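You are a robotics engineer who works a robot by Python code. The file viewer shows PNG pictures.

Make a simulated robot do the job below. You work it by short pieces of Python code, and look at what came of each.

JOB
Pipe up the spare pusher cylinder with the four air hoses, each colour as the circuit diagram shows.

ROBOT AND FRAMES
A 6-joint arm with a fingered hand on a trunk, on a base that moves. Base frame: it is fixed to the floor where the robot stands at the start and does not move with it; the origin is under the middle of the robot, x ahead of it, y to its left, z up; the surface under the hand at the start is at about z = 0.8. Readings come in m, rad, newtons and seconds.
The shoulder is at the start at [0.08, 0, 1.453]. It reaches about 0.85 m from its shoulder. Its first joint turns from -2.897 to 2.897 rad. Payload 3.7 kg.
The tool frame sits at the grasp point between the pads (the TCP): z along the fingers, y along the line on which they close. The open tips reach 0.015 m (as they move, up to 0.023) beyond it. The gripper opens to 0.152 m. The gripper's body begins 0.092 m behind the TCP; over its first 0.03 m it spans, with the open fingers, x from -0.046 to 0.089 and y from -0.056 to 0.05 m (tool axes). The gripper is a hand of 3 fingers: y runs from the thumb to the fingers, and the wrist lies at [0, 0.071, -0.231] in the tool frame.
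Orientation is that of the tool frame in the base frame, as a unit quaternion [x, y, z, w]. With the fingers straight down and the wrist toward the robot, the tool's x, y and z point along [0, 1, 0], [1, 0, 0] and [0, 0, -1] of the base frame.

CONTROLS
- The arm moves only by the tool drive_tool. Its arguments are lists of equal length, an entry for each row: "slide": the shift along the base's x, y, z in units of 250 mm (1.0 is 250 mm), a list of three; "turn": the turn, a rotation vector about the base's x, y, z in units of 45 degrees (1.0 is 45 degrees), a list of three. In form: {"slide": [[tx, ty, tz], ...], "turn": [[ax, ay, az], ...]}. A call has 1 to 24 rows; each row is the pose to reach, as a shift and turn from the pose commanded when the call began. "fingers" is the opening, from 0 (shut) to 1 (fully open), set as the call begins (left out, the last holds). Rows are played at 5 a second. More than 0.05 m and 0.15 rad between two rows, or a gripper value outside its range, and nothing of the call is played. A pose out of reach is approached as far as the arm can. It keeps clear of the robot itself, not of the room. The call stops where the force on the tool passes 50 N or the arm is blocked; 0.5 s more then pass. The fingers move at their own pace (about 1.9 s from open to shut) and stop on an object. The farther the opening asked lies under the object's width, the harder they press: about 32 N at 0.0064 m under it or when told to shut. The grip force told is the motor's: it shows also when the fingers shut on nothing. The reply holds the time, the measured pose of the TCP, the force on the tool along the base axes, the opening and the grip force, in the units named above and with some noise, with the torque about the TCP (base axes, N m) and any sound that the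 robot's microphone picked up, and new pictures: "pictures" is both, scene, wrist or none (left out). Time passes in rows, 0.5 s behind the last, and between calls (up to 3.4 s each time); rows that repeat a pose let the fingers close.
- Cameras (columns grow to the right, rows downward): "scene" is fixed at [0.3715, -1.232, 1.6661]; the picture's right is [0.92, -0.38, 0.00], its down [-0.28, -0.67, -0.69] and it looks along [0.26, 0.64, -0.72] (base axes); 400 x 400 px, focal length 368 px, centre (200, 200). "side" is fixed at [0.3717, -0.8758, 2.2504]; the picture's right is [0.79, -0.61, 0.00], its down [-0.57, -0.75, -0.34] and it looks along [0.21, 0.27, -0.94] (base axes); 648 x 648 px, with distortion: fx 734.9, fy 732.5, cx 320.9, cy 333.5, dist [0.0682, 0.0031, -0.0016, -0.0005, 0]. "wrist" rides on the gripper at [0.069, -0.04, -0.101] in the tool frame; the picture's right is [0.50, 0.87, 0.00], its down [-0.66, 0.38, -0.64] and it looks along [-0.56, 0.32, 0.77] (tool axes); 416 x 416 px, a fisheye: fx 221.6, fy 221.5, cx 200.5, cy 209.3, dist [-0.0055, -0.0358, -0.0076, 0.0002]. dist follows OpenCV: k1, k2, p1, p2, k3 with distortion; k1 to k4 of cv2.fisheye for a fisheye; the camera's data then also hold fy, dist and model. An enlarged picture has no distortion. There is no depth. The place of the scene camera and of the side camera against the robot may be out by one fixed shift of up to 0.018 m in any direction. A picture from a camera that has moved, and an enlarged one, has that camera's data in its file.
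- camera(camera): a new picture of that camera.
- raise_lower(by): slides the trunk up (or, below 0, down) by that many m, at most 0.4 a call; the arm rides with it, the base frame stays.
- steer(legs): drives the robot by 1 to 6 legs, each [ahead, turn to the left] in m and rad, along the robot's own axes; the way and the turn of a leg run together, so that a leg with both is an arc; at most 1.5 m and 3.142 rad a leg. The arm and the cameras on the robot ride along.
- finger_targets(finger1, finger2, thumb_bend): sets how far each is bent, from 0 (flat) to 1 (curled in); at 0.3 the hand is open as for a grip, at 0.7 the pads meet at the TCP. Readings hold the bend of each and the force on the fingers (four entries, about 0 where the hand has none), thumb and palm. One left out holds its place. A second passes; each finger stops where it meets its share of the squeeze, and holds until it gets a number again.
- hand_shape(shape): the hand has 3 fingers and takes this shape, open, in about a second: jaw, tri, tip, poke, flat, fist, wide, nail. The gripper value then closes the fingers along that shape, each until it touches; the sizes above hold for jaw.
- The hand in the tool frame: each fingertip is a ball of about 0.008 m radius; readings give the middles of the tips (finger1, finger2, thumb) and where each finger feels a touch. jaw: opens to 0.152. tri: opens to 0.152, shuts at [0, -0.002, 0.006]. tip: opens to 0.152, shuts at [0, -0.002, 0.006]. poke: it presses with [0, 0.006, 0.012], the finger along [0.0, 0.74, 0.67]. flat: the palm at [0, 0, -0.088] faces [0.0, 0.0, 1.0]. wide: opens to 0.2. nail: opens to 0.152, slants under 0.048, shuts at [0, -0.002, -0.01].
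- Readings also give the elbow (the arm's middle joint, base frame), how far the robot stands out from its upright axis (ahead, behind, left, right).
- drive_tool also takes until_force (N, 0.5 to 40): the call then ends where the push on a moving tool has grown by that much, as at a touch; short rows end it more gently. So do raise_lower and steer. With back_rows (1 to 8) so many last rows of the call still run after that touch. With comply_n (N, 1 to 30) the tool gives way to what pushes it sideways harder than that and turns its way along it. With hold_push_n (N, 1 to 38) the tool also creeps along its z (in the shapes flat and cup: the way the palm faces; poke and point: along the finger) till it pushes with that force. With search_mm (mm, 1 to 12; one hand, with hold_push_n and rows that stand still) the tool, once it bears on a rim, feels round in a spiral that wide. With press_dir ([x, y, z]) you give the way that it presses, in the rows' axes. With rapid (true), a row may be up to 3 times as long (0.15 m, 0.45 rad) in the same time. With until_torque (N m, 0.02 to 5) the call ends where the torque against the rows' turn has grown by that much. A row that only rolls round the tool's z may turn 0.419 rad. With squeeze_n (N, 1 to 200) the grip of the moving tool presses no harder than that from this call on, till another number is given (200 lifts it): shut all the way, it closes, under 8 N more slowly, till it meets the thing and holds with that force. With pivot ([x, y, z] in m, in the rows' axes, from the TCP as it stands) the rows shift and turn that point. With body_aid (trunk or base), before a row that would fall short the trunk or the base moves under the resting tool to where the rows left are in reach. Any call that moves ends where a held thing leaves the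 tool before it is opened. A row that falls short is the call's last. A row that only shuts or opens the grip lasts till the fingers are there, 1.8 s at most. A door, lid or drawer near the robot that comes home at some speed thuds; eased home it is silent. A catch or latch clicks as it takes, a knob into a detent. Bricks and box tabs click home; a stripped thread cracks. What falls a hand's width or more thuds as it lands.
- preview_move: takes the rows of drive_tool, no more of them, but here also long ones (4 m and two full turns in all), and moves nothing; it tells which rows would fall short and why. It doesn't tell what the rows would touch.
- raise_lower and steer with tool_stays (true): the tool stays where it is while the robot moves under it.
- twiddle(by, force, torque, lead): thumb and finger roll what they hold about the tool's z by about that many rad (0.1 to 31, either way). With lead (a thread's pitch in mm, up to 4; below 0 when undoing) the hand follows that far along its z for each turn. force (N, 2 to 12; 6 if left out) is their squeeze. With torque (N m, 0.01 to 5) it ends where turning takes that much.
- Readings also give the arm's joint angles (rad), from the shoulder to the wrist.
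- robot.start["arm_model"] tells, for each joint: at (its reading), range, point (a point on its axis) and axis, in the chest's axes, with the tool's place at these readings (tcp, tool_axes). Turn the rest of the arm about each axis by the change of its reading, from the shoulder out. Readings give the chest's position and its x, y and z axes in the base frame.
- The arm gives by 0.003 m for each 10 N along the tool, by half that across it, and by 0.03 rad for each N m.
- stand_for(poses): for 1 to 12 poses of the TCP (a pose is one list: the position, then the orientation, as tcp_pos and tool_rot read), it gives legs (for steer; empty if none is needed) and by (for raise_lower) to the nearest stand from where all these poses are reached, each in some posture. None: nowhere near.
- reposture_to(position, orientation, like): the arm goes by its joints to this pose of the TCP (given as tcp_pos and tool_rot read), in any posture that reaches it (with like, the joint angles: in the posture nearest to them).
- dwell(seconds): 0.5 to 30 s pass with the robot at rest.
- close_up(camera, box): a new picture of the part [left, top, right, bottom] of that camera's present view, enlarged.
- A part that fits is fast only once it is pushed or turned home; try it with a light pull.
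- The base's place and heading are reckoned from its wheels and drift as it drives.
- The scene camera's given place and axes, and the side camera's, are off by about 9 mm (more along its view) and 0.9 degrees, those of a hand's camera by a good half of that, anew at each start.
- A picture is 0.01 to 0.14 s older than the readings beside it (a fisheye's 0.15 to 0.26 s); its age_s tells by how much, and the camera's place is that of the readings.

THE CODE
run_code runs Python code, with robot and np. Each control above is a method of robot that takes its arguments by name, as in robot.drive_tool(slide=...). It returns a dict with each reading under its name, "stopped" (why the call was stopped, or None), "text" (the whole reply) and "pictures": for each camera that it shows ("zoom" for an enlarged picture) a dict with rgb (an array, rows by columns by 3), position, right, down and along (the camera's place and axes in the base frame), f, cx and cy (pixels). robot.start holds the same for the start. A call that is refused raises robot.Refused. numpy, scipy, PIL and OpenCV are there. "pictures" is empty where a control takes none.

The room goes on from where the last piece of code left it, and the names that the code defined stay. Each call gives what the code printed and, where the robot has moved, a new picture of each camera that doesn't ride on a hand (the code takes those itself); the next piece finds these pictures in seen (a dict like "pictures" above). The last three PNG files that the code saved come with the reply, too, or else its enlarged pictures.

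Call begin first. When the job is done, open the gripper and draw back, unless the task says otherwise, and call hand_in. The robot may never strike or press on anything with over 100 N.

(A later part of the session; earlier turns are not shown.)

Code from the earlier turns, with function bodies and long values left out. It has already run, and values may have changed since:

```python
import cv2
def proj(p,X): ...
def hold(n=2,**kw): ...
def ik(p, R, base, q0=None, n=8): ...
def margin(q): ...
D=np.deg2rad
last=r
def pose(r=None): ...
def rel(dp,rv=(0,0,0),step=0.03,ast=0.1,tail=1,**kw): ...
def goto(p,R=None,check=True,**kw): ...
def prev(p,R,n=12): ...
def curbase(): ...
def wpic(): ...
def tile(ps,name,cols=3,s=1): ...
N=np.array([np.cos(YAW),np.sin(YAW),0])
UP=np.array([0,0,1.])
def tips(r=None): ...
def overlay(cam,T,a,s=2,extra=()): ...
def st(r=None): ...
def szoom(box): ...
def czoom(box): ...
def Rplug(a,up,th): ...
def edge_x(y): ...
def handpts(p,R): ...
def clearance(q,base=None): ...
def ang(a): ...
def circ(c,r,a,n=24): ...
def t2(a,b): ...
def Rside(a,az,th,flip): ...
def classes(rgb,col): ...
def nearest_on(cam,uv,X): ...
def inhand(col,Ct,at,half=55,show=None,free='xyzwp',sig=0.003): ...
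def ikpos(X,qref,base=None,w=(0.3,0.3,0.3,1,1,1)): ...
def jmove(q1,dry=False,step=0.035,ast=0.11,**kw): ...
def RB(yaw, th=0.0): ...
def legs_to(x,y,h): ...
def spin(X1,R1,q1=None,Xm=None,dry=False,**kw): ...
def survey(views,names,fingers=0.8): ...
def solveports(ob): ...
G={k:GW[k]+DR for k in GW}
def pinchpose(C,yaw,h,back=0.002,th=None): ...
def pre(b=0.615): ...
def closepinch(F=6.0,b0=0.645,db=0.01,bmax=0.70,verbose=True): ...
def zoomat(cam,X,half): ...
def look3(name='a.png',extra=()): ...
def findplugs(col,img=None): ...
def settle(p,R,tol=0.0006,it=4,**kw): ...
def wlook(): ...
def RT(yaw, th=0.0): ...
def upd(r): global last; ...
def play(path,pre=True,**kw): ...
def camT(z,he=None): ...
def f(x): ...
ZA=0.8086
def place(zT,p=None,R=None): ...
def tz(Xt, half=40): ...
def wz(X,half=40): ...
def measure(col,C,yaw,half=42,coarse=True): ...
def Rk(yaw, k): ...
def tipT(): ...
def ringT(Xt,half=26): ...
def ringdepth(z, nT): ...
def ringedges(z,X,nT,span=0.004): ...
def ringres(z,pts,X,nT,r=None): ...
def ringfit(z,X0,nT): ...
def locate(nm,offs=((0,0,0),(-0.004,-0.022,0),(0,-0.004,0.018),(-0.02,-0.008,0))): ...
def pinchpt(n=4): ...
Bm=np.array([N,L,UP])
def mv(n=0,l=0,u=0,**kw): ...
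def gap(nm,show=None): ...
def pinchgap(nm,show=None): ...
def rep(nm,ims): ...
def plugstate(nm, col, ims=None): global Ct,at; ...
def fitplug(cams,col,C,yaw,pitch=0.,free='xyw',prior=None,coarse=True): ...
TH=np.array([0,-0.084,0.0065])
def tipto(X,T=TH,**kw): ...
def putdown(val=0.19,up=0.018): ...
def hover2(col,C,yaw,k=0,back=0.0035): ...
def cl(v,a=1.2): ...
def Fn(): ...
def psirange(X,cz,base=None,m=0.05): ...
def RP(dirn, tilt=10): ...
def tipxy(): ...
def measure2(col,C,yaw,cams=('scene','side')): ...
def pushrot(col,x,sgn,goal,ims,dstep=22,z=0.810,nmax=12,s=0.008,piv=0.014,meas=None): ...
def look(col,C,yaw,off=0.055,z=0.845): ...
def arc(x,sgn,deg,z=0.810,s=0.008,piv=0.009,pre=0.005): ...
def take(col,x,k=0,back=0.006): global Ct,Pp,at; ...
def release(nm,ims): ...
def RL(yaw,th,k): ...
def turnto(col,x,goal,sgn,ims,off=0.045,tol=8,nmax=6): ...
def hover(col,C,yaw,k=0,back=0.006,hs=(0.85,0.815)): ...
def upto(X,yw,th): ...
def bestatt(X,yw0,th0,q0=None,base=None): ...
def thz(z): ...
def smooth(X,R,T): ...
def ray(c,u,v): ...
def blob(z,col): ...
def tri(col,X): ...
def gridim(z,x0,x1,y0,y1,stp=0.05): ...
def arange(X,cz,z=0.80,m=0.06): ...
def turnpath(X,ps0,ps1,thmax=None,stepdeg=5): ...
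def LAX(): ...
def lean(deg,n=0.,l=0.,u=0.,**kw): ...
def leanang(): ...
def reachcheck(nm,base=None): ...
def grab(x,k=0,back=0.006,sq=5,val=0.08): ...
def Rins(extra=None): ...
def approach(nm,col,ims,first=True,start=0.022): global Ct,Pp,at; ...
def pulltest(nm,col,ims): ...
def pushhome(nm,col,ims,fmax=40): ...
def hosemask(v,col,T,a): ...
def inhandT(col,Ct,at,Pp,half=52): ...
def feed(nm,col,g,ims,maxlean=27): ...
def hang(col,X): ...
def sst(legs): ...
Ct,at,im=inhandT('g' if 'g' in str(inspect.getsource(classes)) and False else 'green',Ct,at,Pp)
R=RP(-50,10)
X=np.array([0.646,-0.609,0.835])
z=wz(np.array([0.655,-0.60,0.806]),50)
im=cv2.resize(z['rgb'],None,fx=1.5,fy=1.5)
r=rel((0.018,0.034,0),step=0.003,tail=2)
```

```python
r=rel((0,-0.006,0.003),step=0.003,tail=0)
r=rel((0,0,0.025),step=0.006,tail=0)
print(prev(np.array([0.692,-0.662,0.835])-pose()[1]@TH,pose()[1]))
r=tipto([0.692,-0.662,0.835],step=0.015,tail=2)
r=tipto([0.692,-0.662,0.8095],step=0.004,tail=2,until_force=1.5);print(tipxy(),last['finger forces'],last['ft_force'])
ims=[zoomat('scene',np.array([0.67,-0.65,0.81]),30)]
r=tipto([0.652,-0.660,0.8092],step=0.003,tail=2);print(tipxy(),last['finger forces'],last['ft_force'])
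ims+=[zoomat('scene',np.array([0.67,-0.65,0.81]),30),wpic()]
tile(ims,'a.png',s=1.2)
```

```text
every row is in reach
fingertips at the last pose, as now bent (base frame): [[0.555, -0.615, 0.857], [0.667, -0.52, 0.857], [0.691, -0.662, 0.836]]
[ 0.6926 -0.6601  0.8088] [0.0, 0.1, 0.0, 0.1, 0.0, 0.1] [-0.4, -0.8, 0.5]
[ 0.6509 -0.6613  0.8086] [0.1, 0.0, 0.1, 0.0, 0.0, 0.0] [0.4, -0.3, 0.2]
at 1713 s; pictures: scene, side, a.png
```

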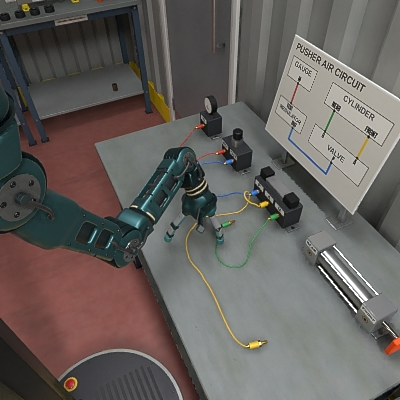

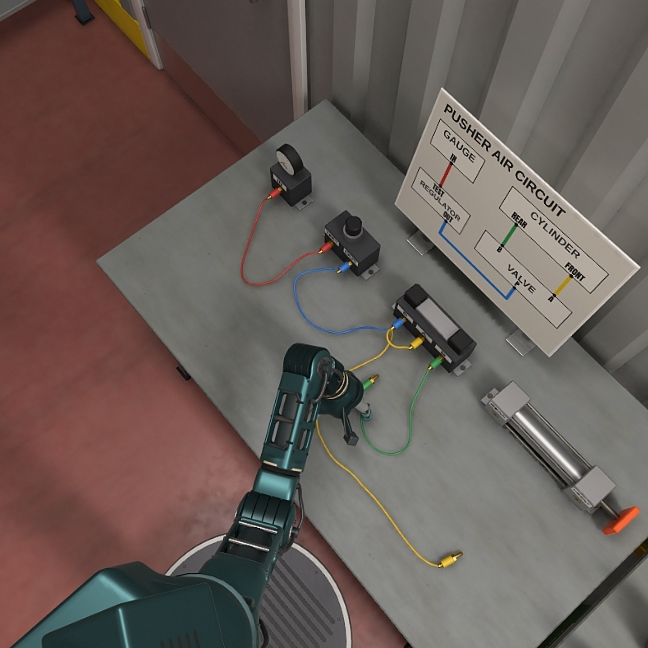

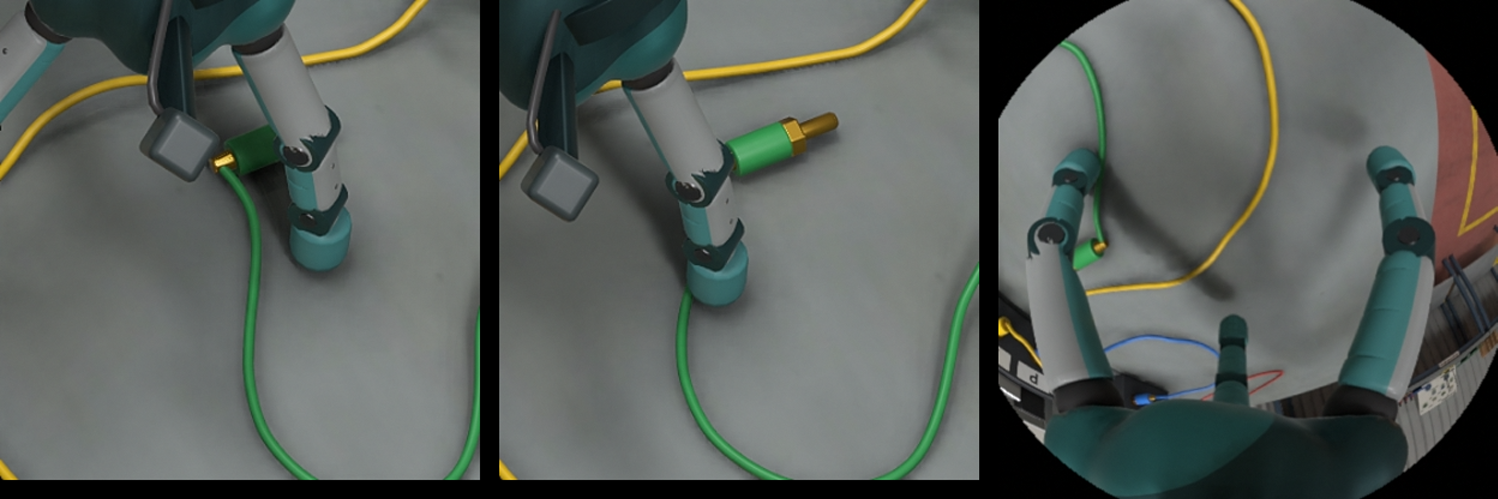

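```python
r=rel((0.004,0,0.004),step=0.003,tail=0)
r=rel((0,0,0.03),step=0.008,tail=0)
x,ims=hover('green',np.array([0.692,-0.612,ZA]),D(4),0,back=0.006,hs=(0.85,0.815))
ims.append(wpic())
tile(ims,'a.png')
```

```text
[ 0.6937 -0.6131  0.8086  0.0522  0.    ] 3.0
[ 0.6916 -0.6134  0.8086  0.0607  0.    ] 3.5
at 1719 s; pictures: scene, side, a.png
```

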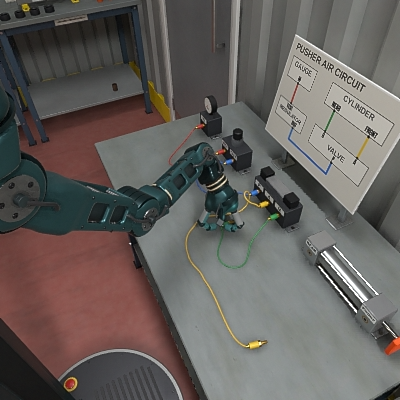

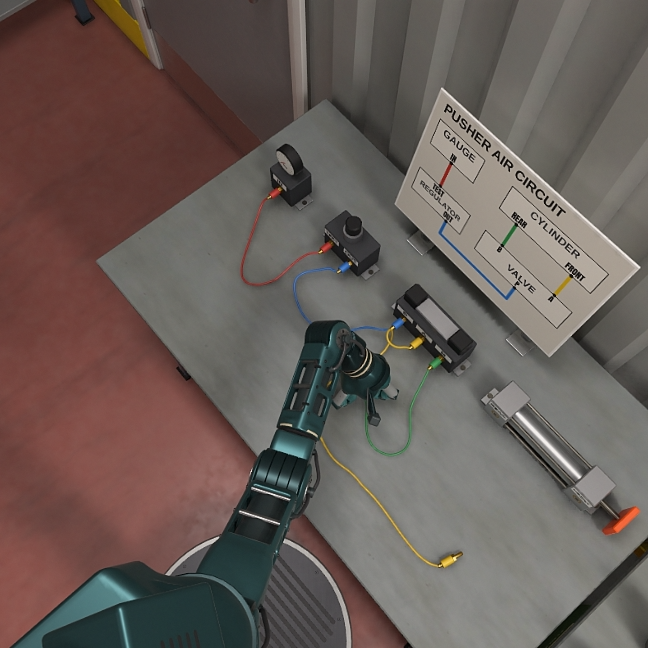

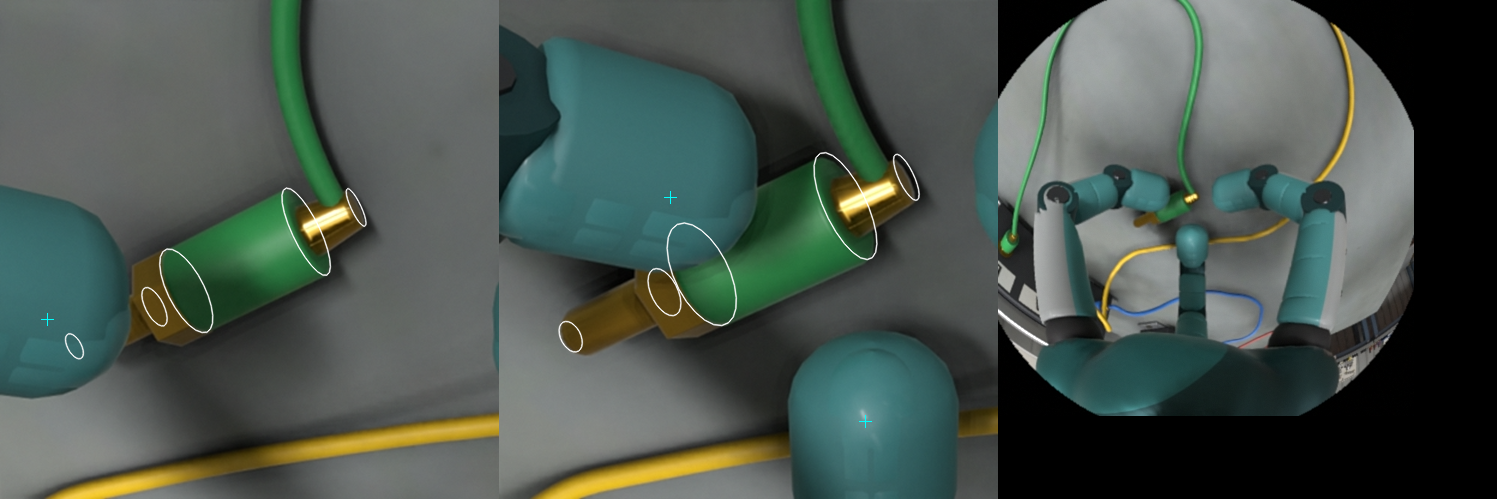

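```python
im=take('green',x,0,back=0.0045)
tile([im,wpic()],'a.png',s=1.5)
```

```text
STOPPED: stopped in row 6: the force on the tool changed by as much as was asked; the commanded pos
p [0.6792, -0.6142, 0.7976] F [-0.05, 0.01, 2.57] T [0.0, 0.0, 0.0] grip 0.0 bend [0.68, 0.68, 0.54] ff [1.1, 0.9, 0.1, 0.0, 1.2, 0.0] 
  tips [[0.0198, 0.0112, -0.0098], [-0.0204, 0.0111, -0.0104], [-0.0003, -0.0233, -0.0099]] touch [[0.0199, 0.0109, -0.0015], [-0.0197, 0.0109, -0.0028], [0.0009, -0.0231, -0.0018]]
tilt [ 0.  -0.1]
p [0.68, -0.6137, 0.7968] F [0.35, 0.13, 2.29] T [0.0, -0.02, 0.0] grip 5.4 bend [0.74, 0.73, 0.58] ff [1.5, 4.9, 0.0, 0.0, 5.3, 0.1] 
  tips [[0.0117, 0.006, -0.0117], [-0.0134, 0.0067, -0.0112], [0.0005, -0.0154, -0.0105]] touch [[0.0054, 0.0031, -0.0118], [-0.0108, 0.0035, -0.0087], [-0.0018, -0.0115, -0.0087]]
p [0.6783, -0.6147, 0.825] F [0.6, -0.2, 0.3] T [0.02, 0.0, -0.02] grip 3.9 bend [0.73, 0.72, 0.58] ff [0.8, 3.0, 0.0, 0.0, 3.0, 0.0] 
  tips [[0.0108, 0.007, -0.0114], [-0.0127, 0.008, -0.0102], [0.0004, -0.0162, -0.0101]] touch [[0.0049, 0.0036, -0.0111], [-0.0107, 0.0025, -0.01], [-0.0039, -0.0113, -0.0096]]
pinch at s=36.9 mm, off-axis [-0.38  0.63 -0.62]
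in hand [ 3.7994 -5.4712]
at 1728 s; pictures: scene, side, a.png
```

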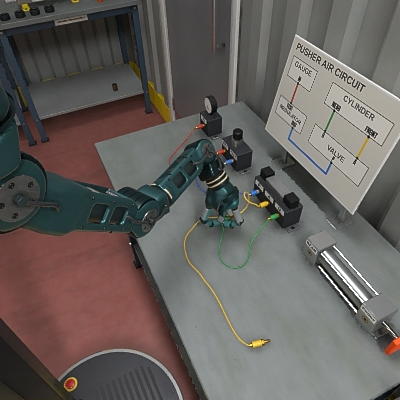

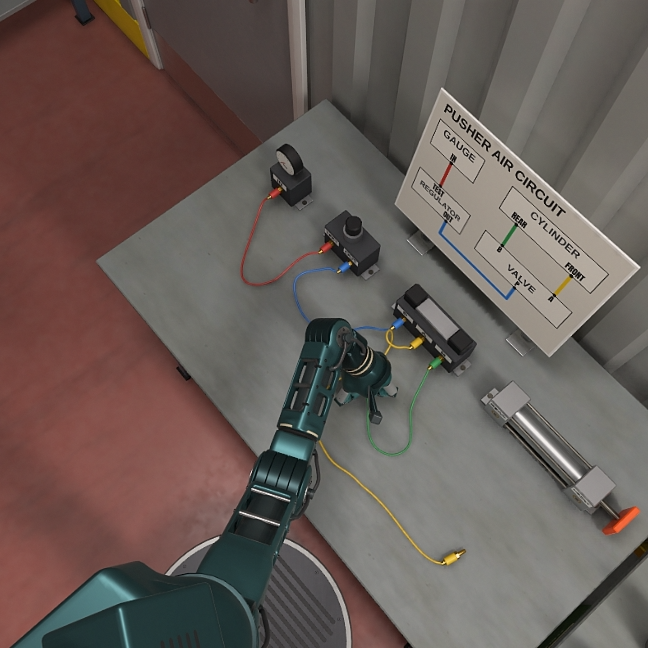

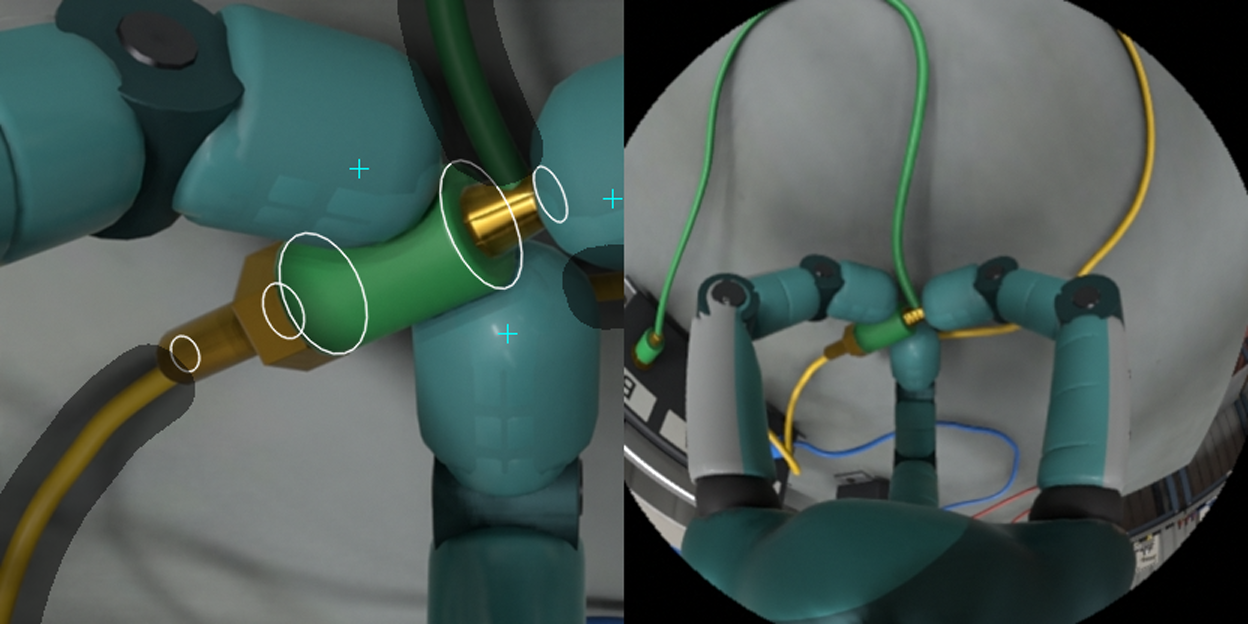

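```python
path=[([0.66,-0.63,0.88],RB(0,D(8)),2.0),([0.60,-0.71,0.90],RB(0,D(14)),2.6),([0.61,-0.82,0.88],RB(0,D(14)),2.8)]
q=last['joint angles']
for X,R,T in path:
    s=ik(np.array(X),R,curbase(),q0=q,n=1);print(X,[(a.round(2).tolist(),round(margin(a),2)) for a in s])
    if s:q=s[0]
ROLL,EL,EY=0.,2.5,2.0
reachcheck('REAR')
c=curbase();reachcheck('REAR',(c[0],c[1],c[2],1.29))
```

```text
[0.66, -0.63, 0.88] [([-0.57, 0.43, 0.0, 1.47, -0.8, -1.8, -1.63], np.float64(0.2))]
[0.6, -0.71, 0.9] [([-0.53, 0.12, 0.0, 1.98, -0.88, -1.84, -1.76], np.float64(0.17))]
[0.61, -0.82, 0.88] [([-0.18, -0.01, 0.0, 2.06, -0.73, -1.58, -1.93], np.float64(0.43))]
0 [([-0.08, 0.46, 0.0, 1.22, -0.68, -1.31, -1.85], np.float64(0.69))] low 0.014
0 [([-0.06, 0.64, 0.0, 0.9, -0.7, -1.2, -1.76], np.float64(0.81))] low 0.014
15 [([-0.08, 0.45, 0.0, 1.14, -0.81, -1.05, -1.59], np.float64(0.95))] low 0.007
28 [([-0.08, 0.37, 0.0, 1.16, -1.0, -0.88, -1.31], np.float64(1.13))] low -0.004
0 [([-0.08, 0.48, 0.0, 1.42, -0.65, -1.48, -1.98], np.float64(0.53))] low 0.014
0 [([-0.06, 0.63, 0.0, 1.15, -0.66, -1.38, -1.92], np.float64(0.63))] low 0.014
15 [([-0.08, 0.45, 0.0, 1.36, -0.73, -1.21, -1.76], np.float64(0.79))] low 0.007
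28 [([-0.08, 0.35, 0.0, 1.4, -0.87, -1.01, -1.53], np.float64(0.99))] low -0.004
at 1728 s; pictures: none, as the robot has not moved
```

```python
ims=[]
for X,R,T in path:
    r=smooth(X,R,T);print(r['tcp_pos'],r['ft_force'],r['finger forces'])
    if r['stopped'] or r['short']: break
    ims.append(wpic())
upd(hold(3))
Pp=pinchpt(2);Ct,at,im=inhandT('green',Ct,at,Pp);ims.append(im);print('in hand',np.rad2deg(ang(Rk(0,0)@at)))
tile(ims,'a.png',cols=4)
```

```text
[0.6604, -0.6284, 0.8804] [-0.2, -0.2, -0.7] [0.9, 3.1, 0.0, 0.0, 3.0, 0.0]
[0.6004, -0.7102, 0.9008] [-0.1, -0.7, -0.4] [0.7, 3.0, 0.0, 0.1, 3.0, 0.0]
[0.6096, -0.8209, 0.8797] [0.2, 0.3, 1.1] [0.7, 3.0, 0.0, 0.1, 3.0, 0.0]
pinch at s=36.9 mm, off-axis [-0.28  0.45 -0.61]
in hand [ 2.5218 -3.6054]
at 1738 s; pictures: scene, side, a.png
```

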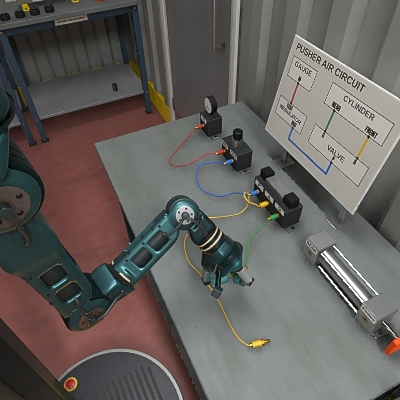

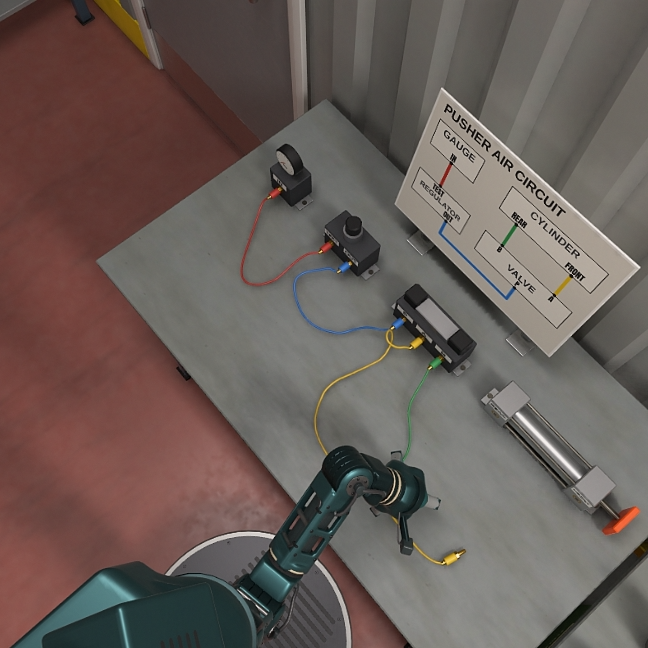

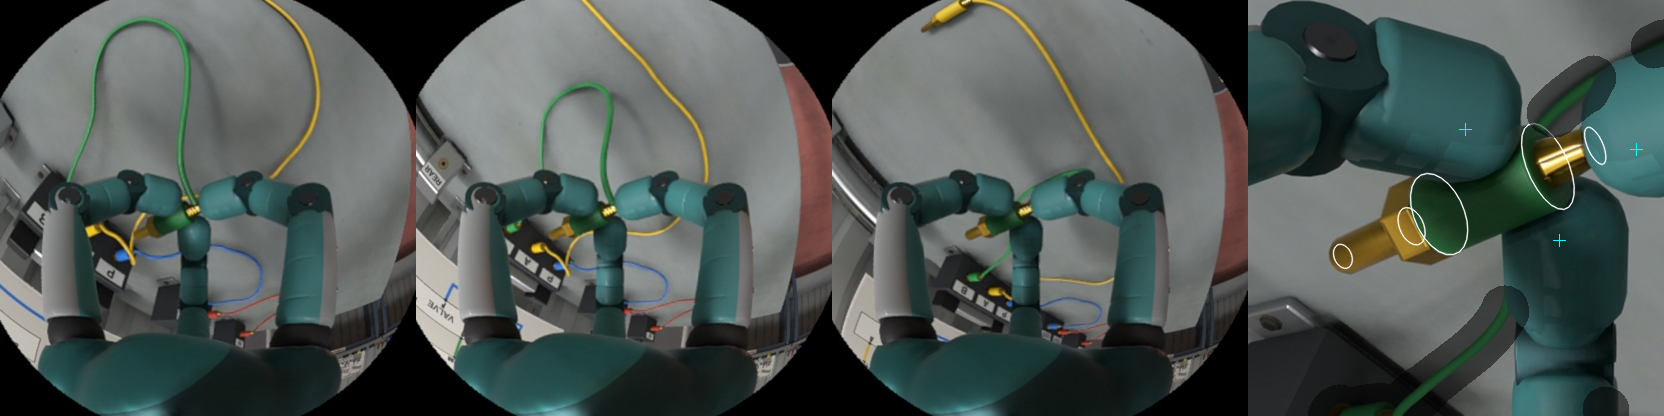

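```python
nm,col='REAR','green'
ROLL,EL,EY=0.,2.0,1.2
Ri=Rins()
P1=G[nm]-N*0.06+UP*0.02-Ri@tipT()
r=smooth(P1,Ri,3.5)
r=robot.raise_lower(by=-0.05,tool_stays=True);upd(r);print(r['tcp_pos'],r['joint angles'],r['chest position'])
upd(hold(3));st()
ims=[]
p,R=pose()
X0=R.T@(G[nm]-p);z=tz(X0,30)
X,pts=ringfit(z,X0,R.T@N)
im=overlay(z,tipT(),at,1.0,[X0]+([X] if X is not None else []));ims.append(im)
print(nm, None if X is None else np.round(Bm@R@(X-X0)*1000,1))
ims.append(wpic());ims.append(zoomat('scene',G[nm],30))
tile(ims,'a.png')
```

```text
[0.7417, -0.8186, 0.8492] [-0.077, 0.463, 0.0, 1.494, -0.646, -1.557, -2.042] [0.1691, -0.8407, 1.3001]
p [0.7414, -0.8187, 0.8486] F [0.23, 0.23, -0.25] T [0.03, -0.01, 0.01] grip 3.4 bend [0.73, 0.72, 0.58] ff [0.5, 3.0, 0.0, 0.1, 2.9, 0.0] 
  tips [[0.0108, 0.007, -0.0114], [-0.0129, 0.0069, -0.0106], [0.0004, -0.0162, -0.0101]] touch [[0.0048, 0.0029, -0.0118], [-0.01, 0.0023, -0.0096], [-0.0027, -0.0107, -0.0098]]
REAR [-0.7  0.5 -1.8]
at 1744 s; pictures: scene, side, a.png
```

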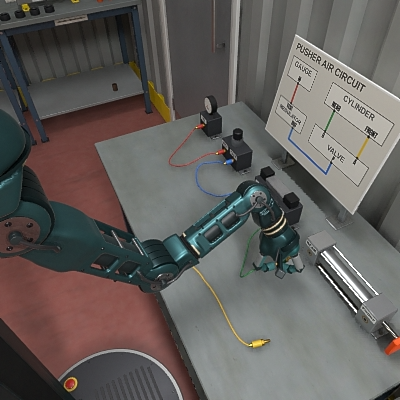

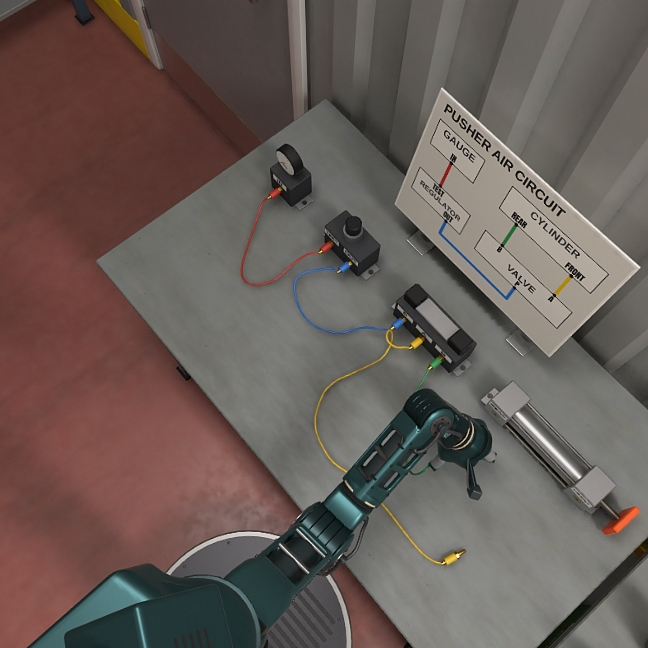

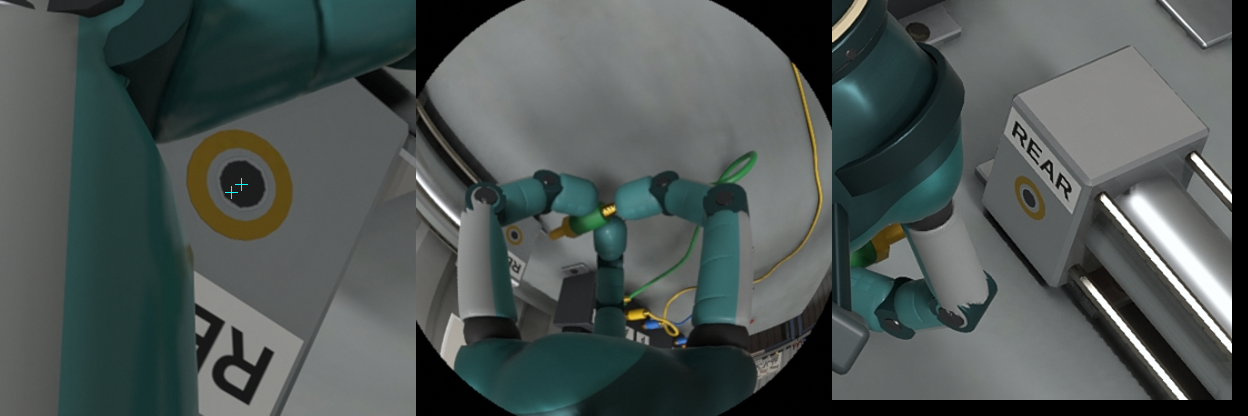

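```python
G[nm]=p+R@X
ims=[]
Ri=Rins()
r=goto(G[nm]-N*0.04+UP*0.004-Ri@tipT(),Ri,check=False,step=0.008,ast=0.05,tail=0)
g=approach(nm,col,ims)
print(g);st()
tile(ims,'a.png')
```

```text
pinch at s=37.8 mm, off-axis [-0.37  0.62 -0.73]
axis [0.6 2.5] lean 5.5
gap [24.2 -1.1  1. ] [-0.2 -0.2 -0.1]
gap [ 8.4 -0.7  0.1] [-0.1 -0.  -0.1]
gap [ 3.3  0.8 -0.2] [ 0.1 -0.3 -0. ]
gap [ 3.6 -0.6  0.1] [-0.   0.1 -0.5]
gap [ 2.7 -0.1  0.2] [-0.2 -0.1 -0.4]
[ 2.6919 -0.0643  0.1948]
p [0.8006, -0.8157, 0.8286] F [-0.17, -0.14, -0.41] T [-0.02, -0.02, -0.02] grip 3.5 bend [0.73, 0.72, 0.58] ff [0.5, 2.9, 0.1, 0.0, 2.9, 0.0] 
  tips [[0.0108, 0.007, -0.0114], [-0.0129, 0.0069, -0.0106], [0.0004, -0.0162, -0.0101]] touch [[0.0048, 0.003, -0.0103], [-0.0099, 0.0024, -0.0102], [-0.0031, -0.0109, -0.0091]]
at 1752 s; pictures: scene, side, a.png
```

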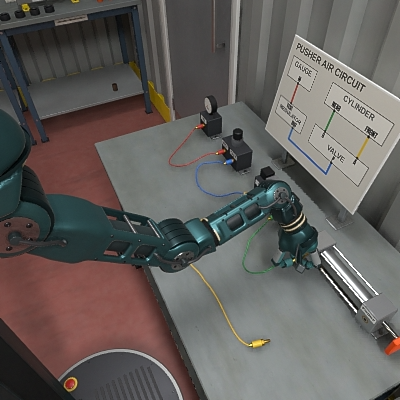

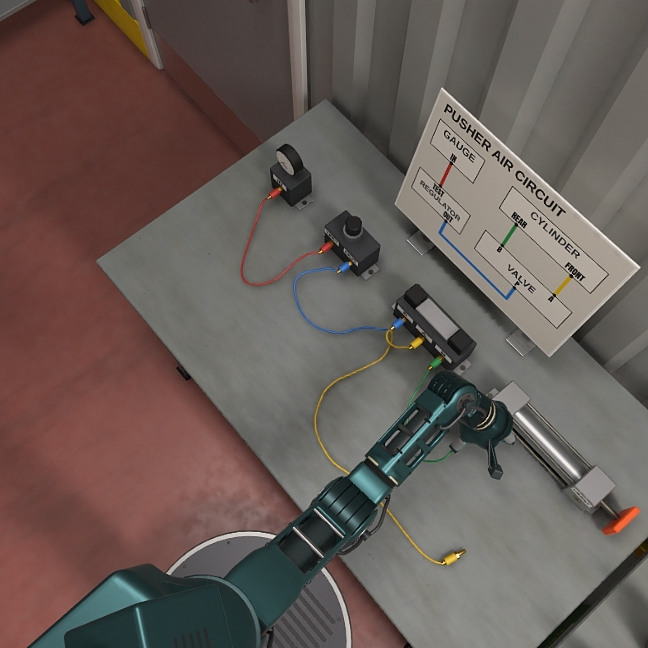

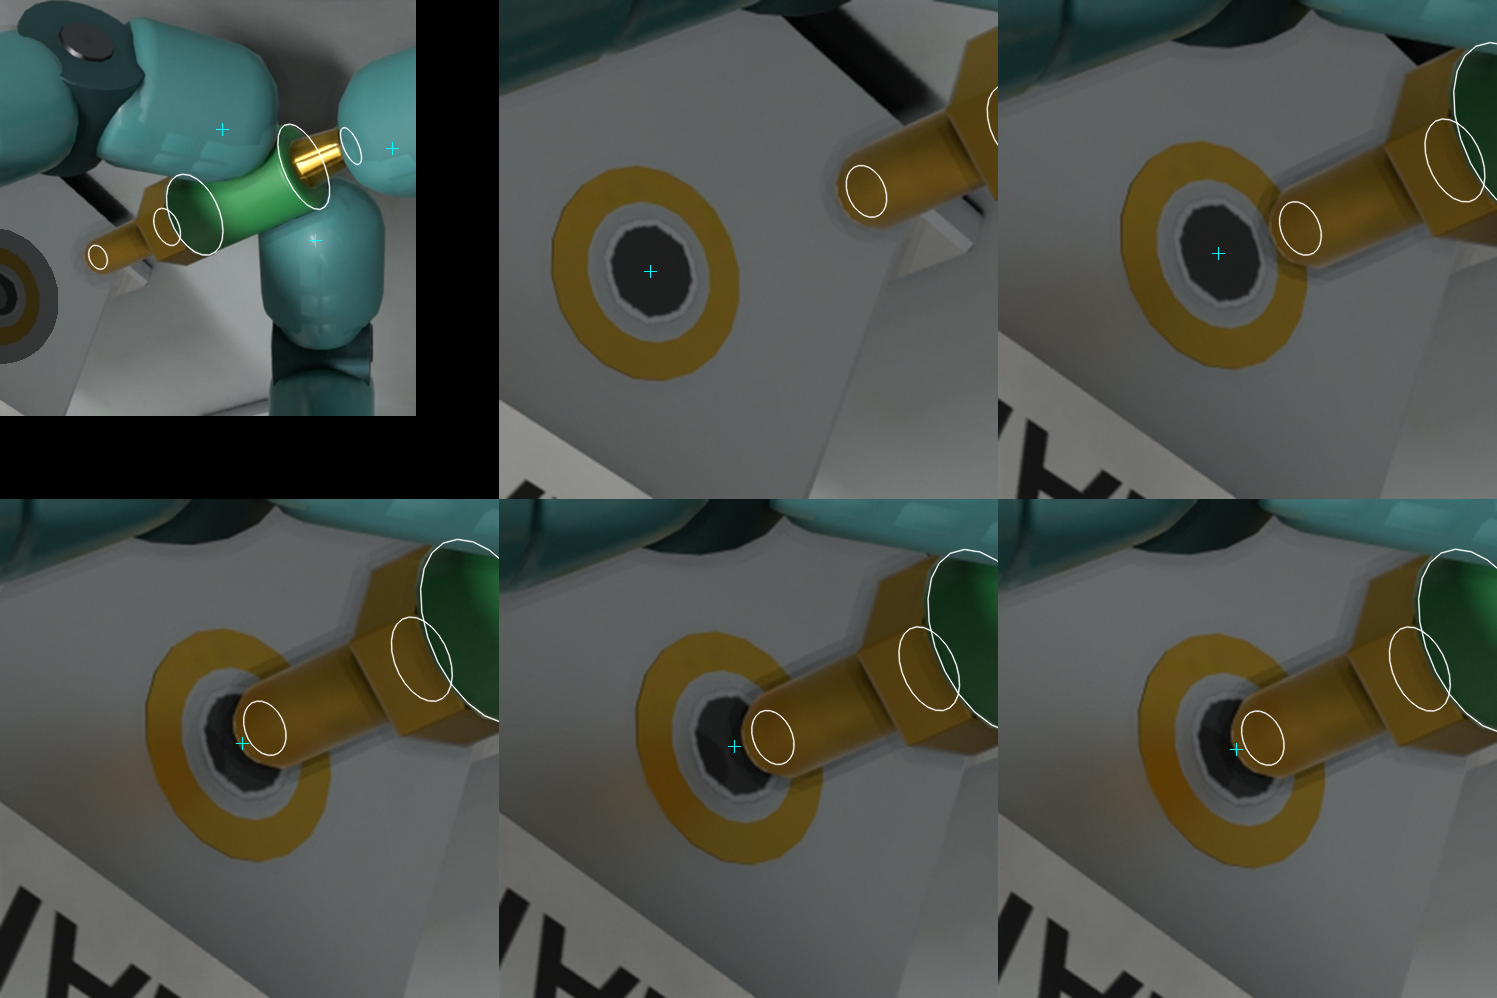

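```python
ims=[]
ok=feed(nm,col,g,ims,maxlean=27);print(ok);st()
tile(ims,'a.png')
```

```text
depth 1.4 err at face [-0.1 -1.3] axis deg [1.5 1.5] pinch s 37.7 ring-pinch [36.3  0.2  1.5] F [ 0.2  0.1 -0.4] ff [0.4 3.  2.8]
  depth 3.3 err at face [ 0.2 -1.3] axis deg [1.4 0.5] pinch s 37.5 ring-pinch [34.2 -0.2  0.8] F [-0.1 -0.2 -0.8] ff [1.1 3.8 3.3]
  depth 4.4 err at face [-0.5 -1.4] axis deg [1.1 0.5] pinch s 37.2 ring-pinch [32.8 -0.2  0.6] F [-1.8  0.4 -0.7] ff [1.7 4.1 3.8]
   lean 10.8 d 5.0 [0.0, 0.02, -0.02]
  depth 3.7 err at face [-1.  -0.9] axis deg [2.2 2.1] pinch s 35.6 ring-pinch [32.   0.3  0.1] F [-4.1  0.1 -0. ] ff [1.6 2.7 2.4]
   lean 16.0 d 5.8 [0.02, -0.05, 0.0]
  depth 5.3 err at face [-0.9 -0.7] axis deg [0.1 4.6] pinch s 36.5 ring-pinch [31.2 -0.5  1.6] F [-7.2  0.3 -1.7] ff [6.1 9.2 9.5]
   lean 21.3 d 6.6 [-0.02, -0.01, 0.01]
  depth 5.7 err at face [-0.9 -0.6] axis deg [0.4 5.8] pinch s 36.4 ring-pinch [30.7 -0.3  2. ] F [-10.8   0.6  -2.5] ff [ 8.5 10.5 10.3]
   lean 26.3 d 7.1 [-0.03, 0.02, 0.02]
True
p [0.8125, -0.8165, 0.8258] F [-10.8, 0.11, -2.53] T [-0.03, 0.02, 0.02] grip 7.7 bend [0.74, 0.72, 0.59] ff [8.5, 10.5, 0.1, 0.0, 10.3, 0.0] 
  tips [[0.0115, 0.0056, -0.0113], [-0.0128, 0.0068, -0.0093], [-0.0001, -0.0149, -0.0098]] touch [[0.0062, 0.004, -0.01], [-0.0101, 0.0006, -0.0052], [-0.0034, -0.0108, -0.0052]]
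at 1762 s; pictures: scene, side, a.png
```

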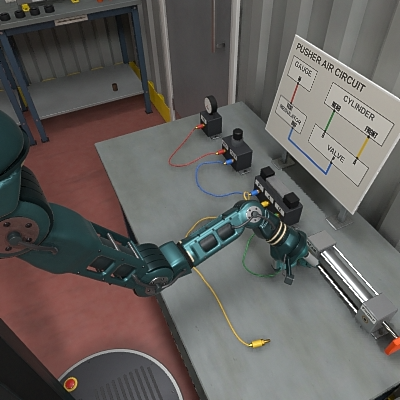

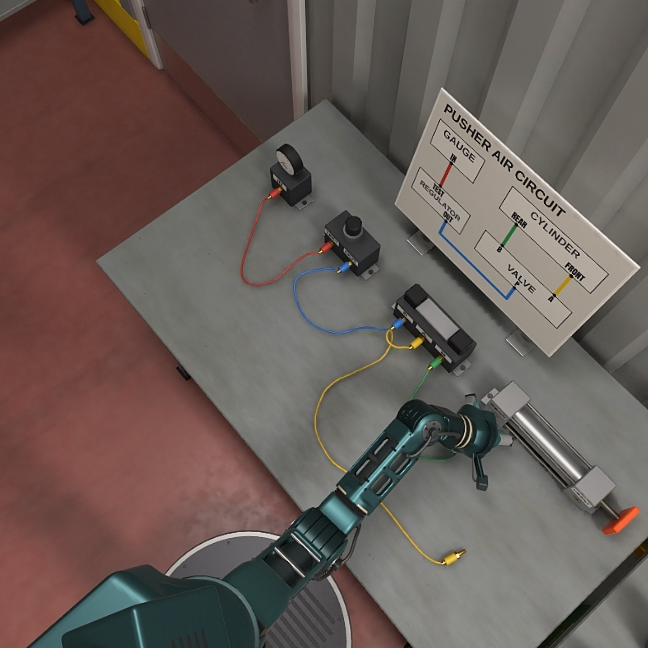

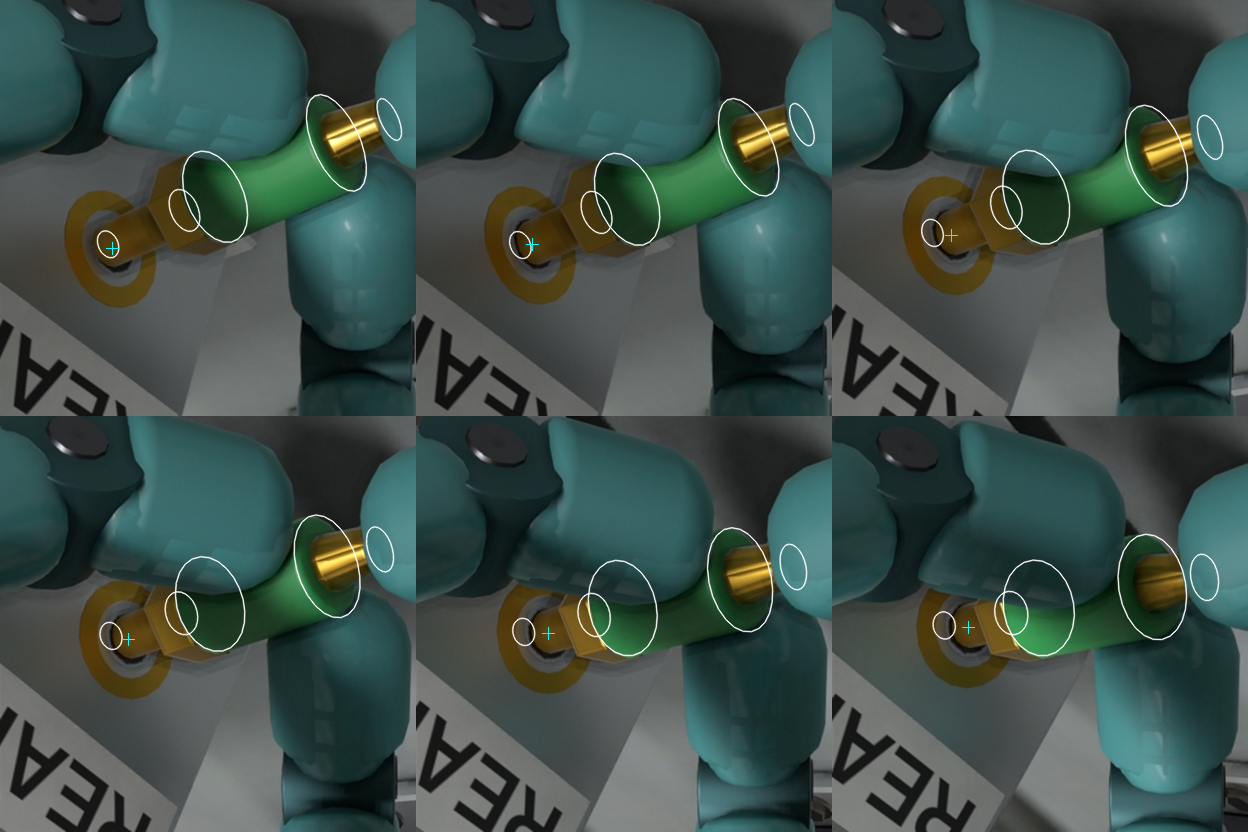

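```python
ims=[]
mv(-3,0,0.6,step=0.001,tail=3);d,rp=plugstate(nm,col,ims)
mv(0,cl(rp[1]*0.7),cl((rp[2]-0.1)*0.9,1.8),step=0.0007,tail=3);d,rp=plugstate(nm,col,ims)
mv(1.5,cl(rp[1]*0.7),cl((rp[2]-0.1)*0.9,1.2),step=0.0007,tail=3);d,rp=plugstate(nm,col,ims)
st();tile(ims,'a.png')
```

```text
depth 6.7 err at face [-0.9 -0.4] axis deg [1.2 2.9] pinch s 37.0 ring-pinch [30.4  0.2  0.1] F [-4.8  0.9 -1.6] ff [7.1 9.5 8.2]
  depth 6.5 err at face [-0.9 -0.5] axis deg [1.5 2.6] pinch s 36.9 ring-pinch [30.4  0.3  0.1] F [-4.1  0.4 -2. ] ff [6.9 9.3 8.2]
  depth 7.0 err at face [-0.9 -0.3] axis deg [1.7 3.5] pinch s 36.9 ring-pinch [30.   0.4  0.3] F [-6.2  1.  -1.5] ff [ 7.1 10.1  8.3]
p [0.8144, -0.8166, 0.828] F [-6.25, 0.69, -1.49] T [0.0, 0.01, 0.07] grip 8.0 bend [0.74, 0.72, 0.59] ff [7.1, 10.1, 0.0, 0.0, 8.3, 0.0] 
  tips [[0.0104, 0.0062, -0.0129], [-0.0128, 0.0068, -0.0093], [-0.0001, -0.0149, -0.0098]] touch [[0.0047, 0.0035, -0.0107], [-0.0101, 0.0011, -0.0054], [-0.003, -0.009, -0.0061]]
at 1766 s; pictures: scene, side, a.png
```

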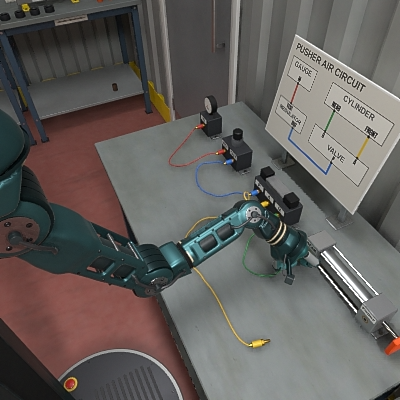

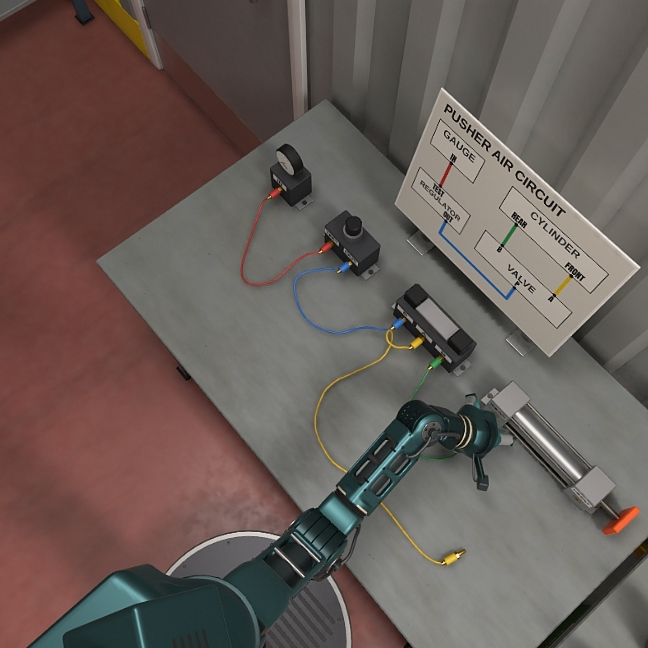

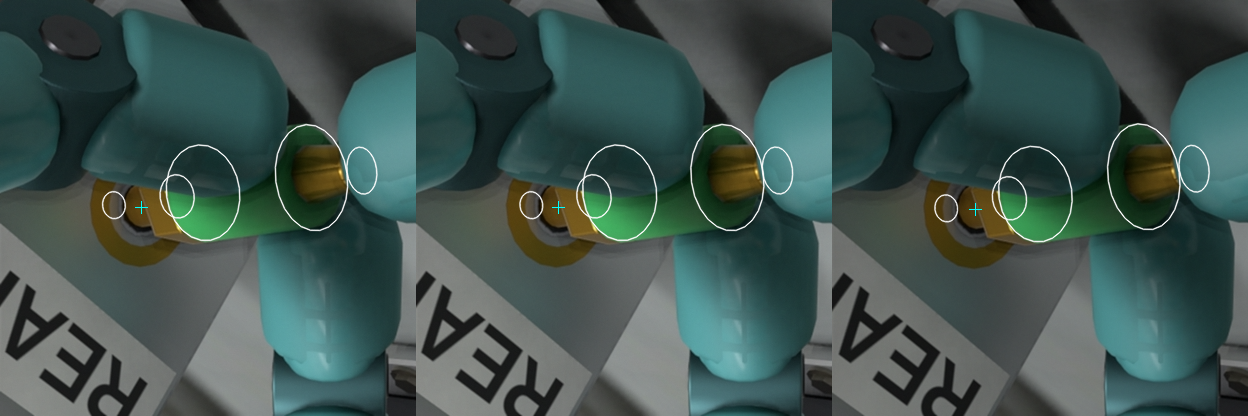

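```python
ims=[]
lean(2.5,n=0.5,u=0.3);d,rp=plugstate(nm,col,ims);print(leanang())
snap=pushhome(nm,col,ims);print(snap);st()
tile(ims,'a.png',s=1.5)
```

```text
depth 8.4 err at face [-0.8 -0.4] axis deg [1.7 3.1] pinch s 37.2 ring-pinch [28.9  0.3  0. ] F [-5.1  1.  -1.7] ff [7.5 9.6 8.1]
28.988105480160495
[-7.7  0.1  0.2] Tz 0.06 [0.815, -0.8169, 0.8274] [12.5 11.1 11.8]
[-11.9   0.2  -1.1] Tz 0.02 [0.8153, -0.8168, 0.8273] [13.6 12.3 13.4]
[-14.5   0.6  -0.8] Tz 0.02 [0.8165, -0.8161, 0.8274] [14.9 13.1 14.1]
[-16.2   1.8  -1.1] Tz 0.1 [0.8169, -0.8163, 0.8273] [17.8 17.8 17.6]
[-18.    1.7   0.1] Tz 0.05 [0.8164, -0.8148, 0.8274] [19.8 18.9 18.3]
[-21.2   0.1   1.1] Tz -0.02 [0.8168, -0.8145, 0.8272] [21.3 18.5 20.3]
[-24.   -0.7   1.2] Tz -0.04 [0.817, -0.8162, 0.8267] [22.4 18.6 21.4]
[-25.1  -0.1   0.3] Tz 0.02 [0.8172, -0.8162, 0.8269] [22.5 19.6 22. ]
[-27.6   0.2   0.7] Tz 0.01 [0.8175, -0.8163, 0.8268] [23.  21.  21.9]
[-30.2   0.5   1.1] Tz 0.05 [0.8192, -0.815, 0.8268] [23.7 22.1 23. ]
  >> heard: snap
[-25.6   0.5   1. ] Tz -0.04 [0.8229, -0.8145, 0.8278] [24.4 21.2 23.7]
  depth 15.3 err at face [ 1.2 -1.1] axis deg [ 2.5 -2.5] pinch s 35.9 ring-pinch [20.6 -1.3 -0.3] F [-25.6   0.5   1. ] ff [24.4 21.2 23.7]
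True
p [0.8229, -0.8145, 0.8278] F [-25.6, -0.67, 0.96] T [-0.01, -0.14, -0.04] grip 18.1 bend [0.76, 0.73, 0.59] ff [24.4, 21.2, 0.0, 0.0, 23.7, 0.0] 
  tips [[0.0103, 0.0051, -0.0147], [-0.0112, 0.0074, -0.0102], [0.0001, -0.0151, -0.0104]] touch [[0.005, 0.0021, -0.0134], [-0.0093, 0.0012, -0.006], [-0.0033, -0.0101, -0.0083]]
at 1782 s; pictures: scene, side, a.png
```

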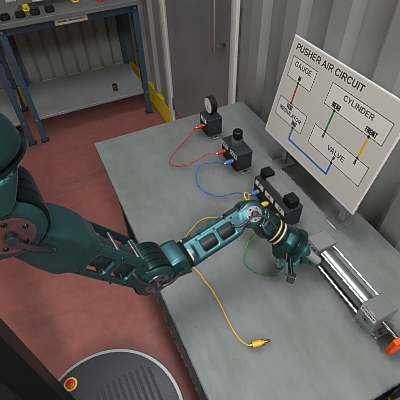

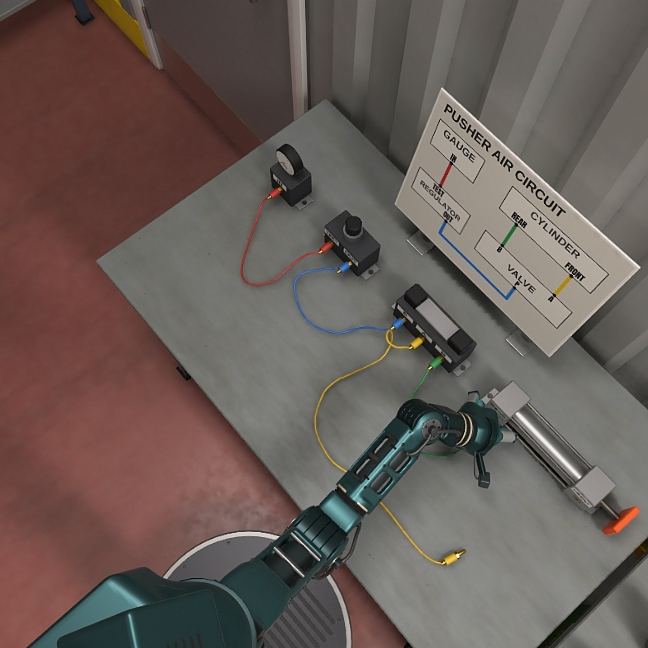

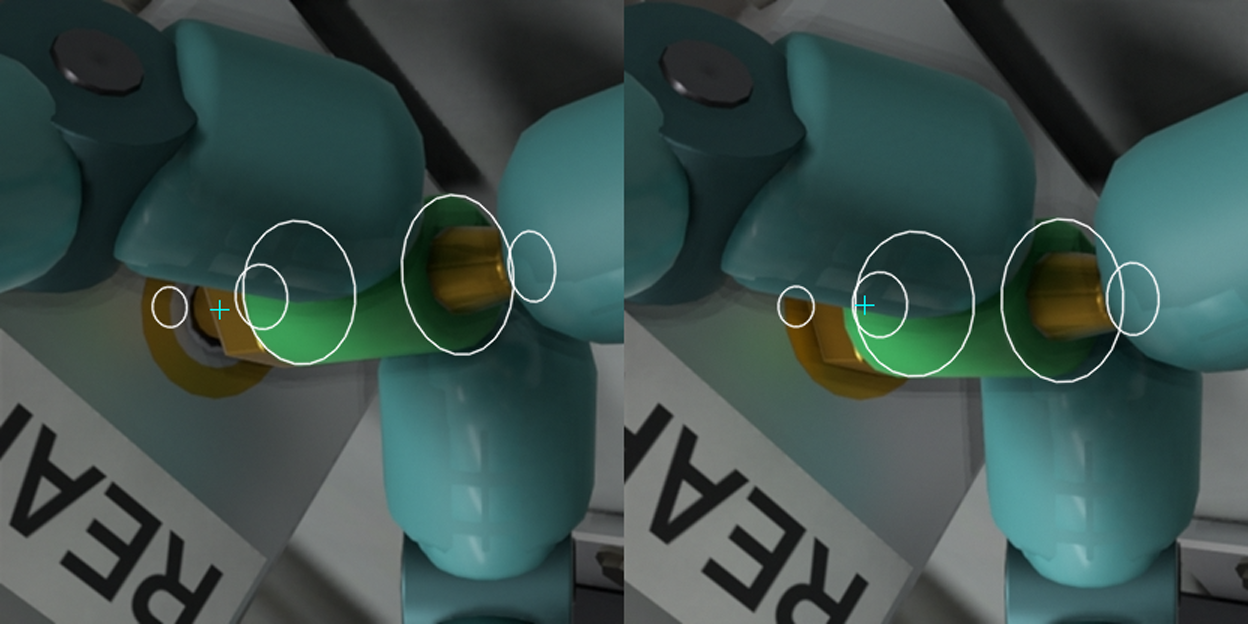

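```python
ims=[]
ok=pulltest(nm,col,ims);print(ok)
release(nm,ims)
tile(ims,'a.png')
```

```text
bottom [-28.    1.    1.7] [0.823, -0.8145, 0.8278]
eased [-1.  -0.1  0.4] [0.1, 2.0, 0.1, 0.0, 2.6, 0.0] [0.8215, -0.8151, 0.8292]
[-4.4 -1.2  1.4] [0.8229, -0.8148, 0.8283] [0.1 5.1 6.2]
[-2.  -1.1  0.8] [0.8224, -0.8145, 0.8287] [0.  5.3 6.8]
[-0.1 -1.5  0.4] [0.8218, -0.8153, 0.8294] [0.1 5.5 6.6]
[ 2.5 -1.5  0. ] [0.8215, -0.8153, 0.8292] [0.  5.4 6.8]
[ 4.  -0.9  0.2] [0.8218, -0.815, 0.8294] [0.  6.2 7.3]
  depth 15.4 err at face [ 1.  -0.9] axis deg [ 2.  -2.6] pinch s 37.5 ring-pinch [22.1 -1.5 -1.5] F [ 4.  -0.9  0.2] ff [0.  6.2 7.3]
True
[ 1.2 -0.2  0.5] [0.0, 0.0, 0.0, 0.1, 0.0, 0.0]
[ 0.7 -0.7  1.1] [0.1, 0.1, 0.0, 0.1, 0.0, 0.1]
p [0.7869, -0.8149, 0.8896] F [-0.07, 0.03, 0.07] T [-0.01, 0.0, -0.01] grip 0.0 bend [0.66, 0.67, 0.53] ff [0.1, 0.1, 0.0, 0.0, 0.0, 0.1] 
  tips [[0.0218, 0.0127, -0.0102], [-0.0205, 0.0122, -0.0103], [-0.0005, -0.025, -0.0105]] touch None
at 1802 s; pictures: scene, side, a.png
```

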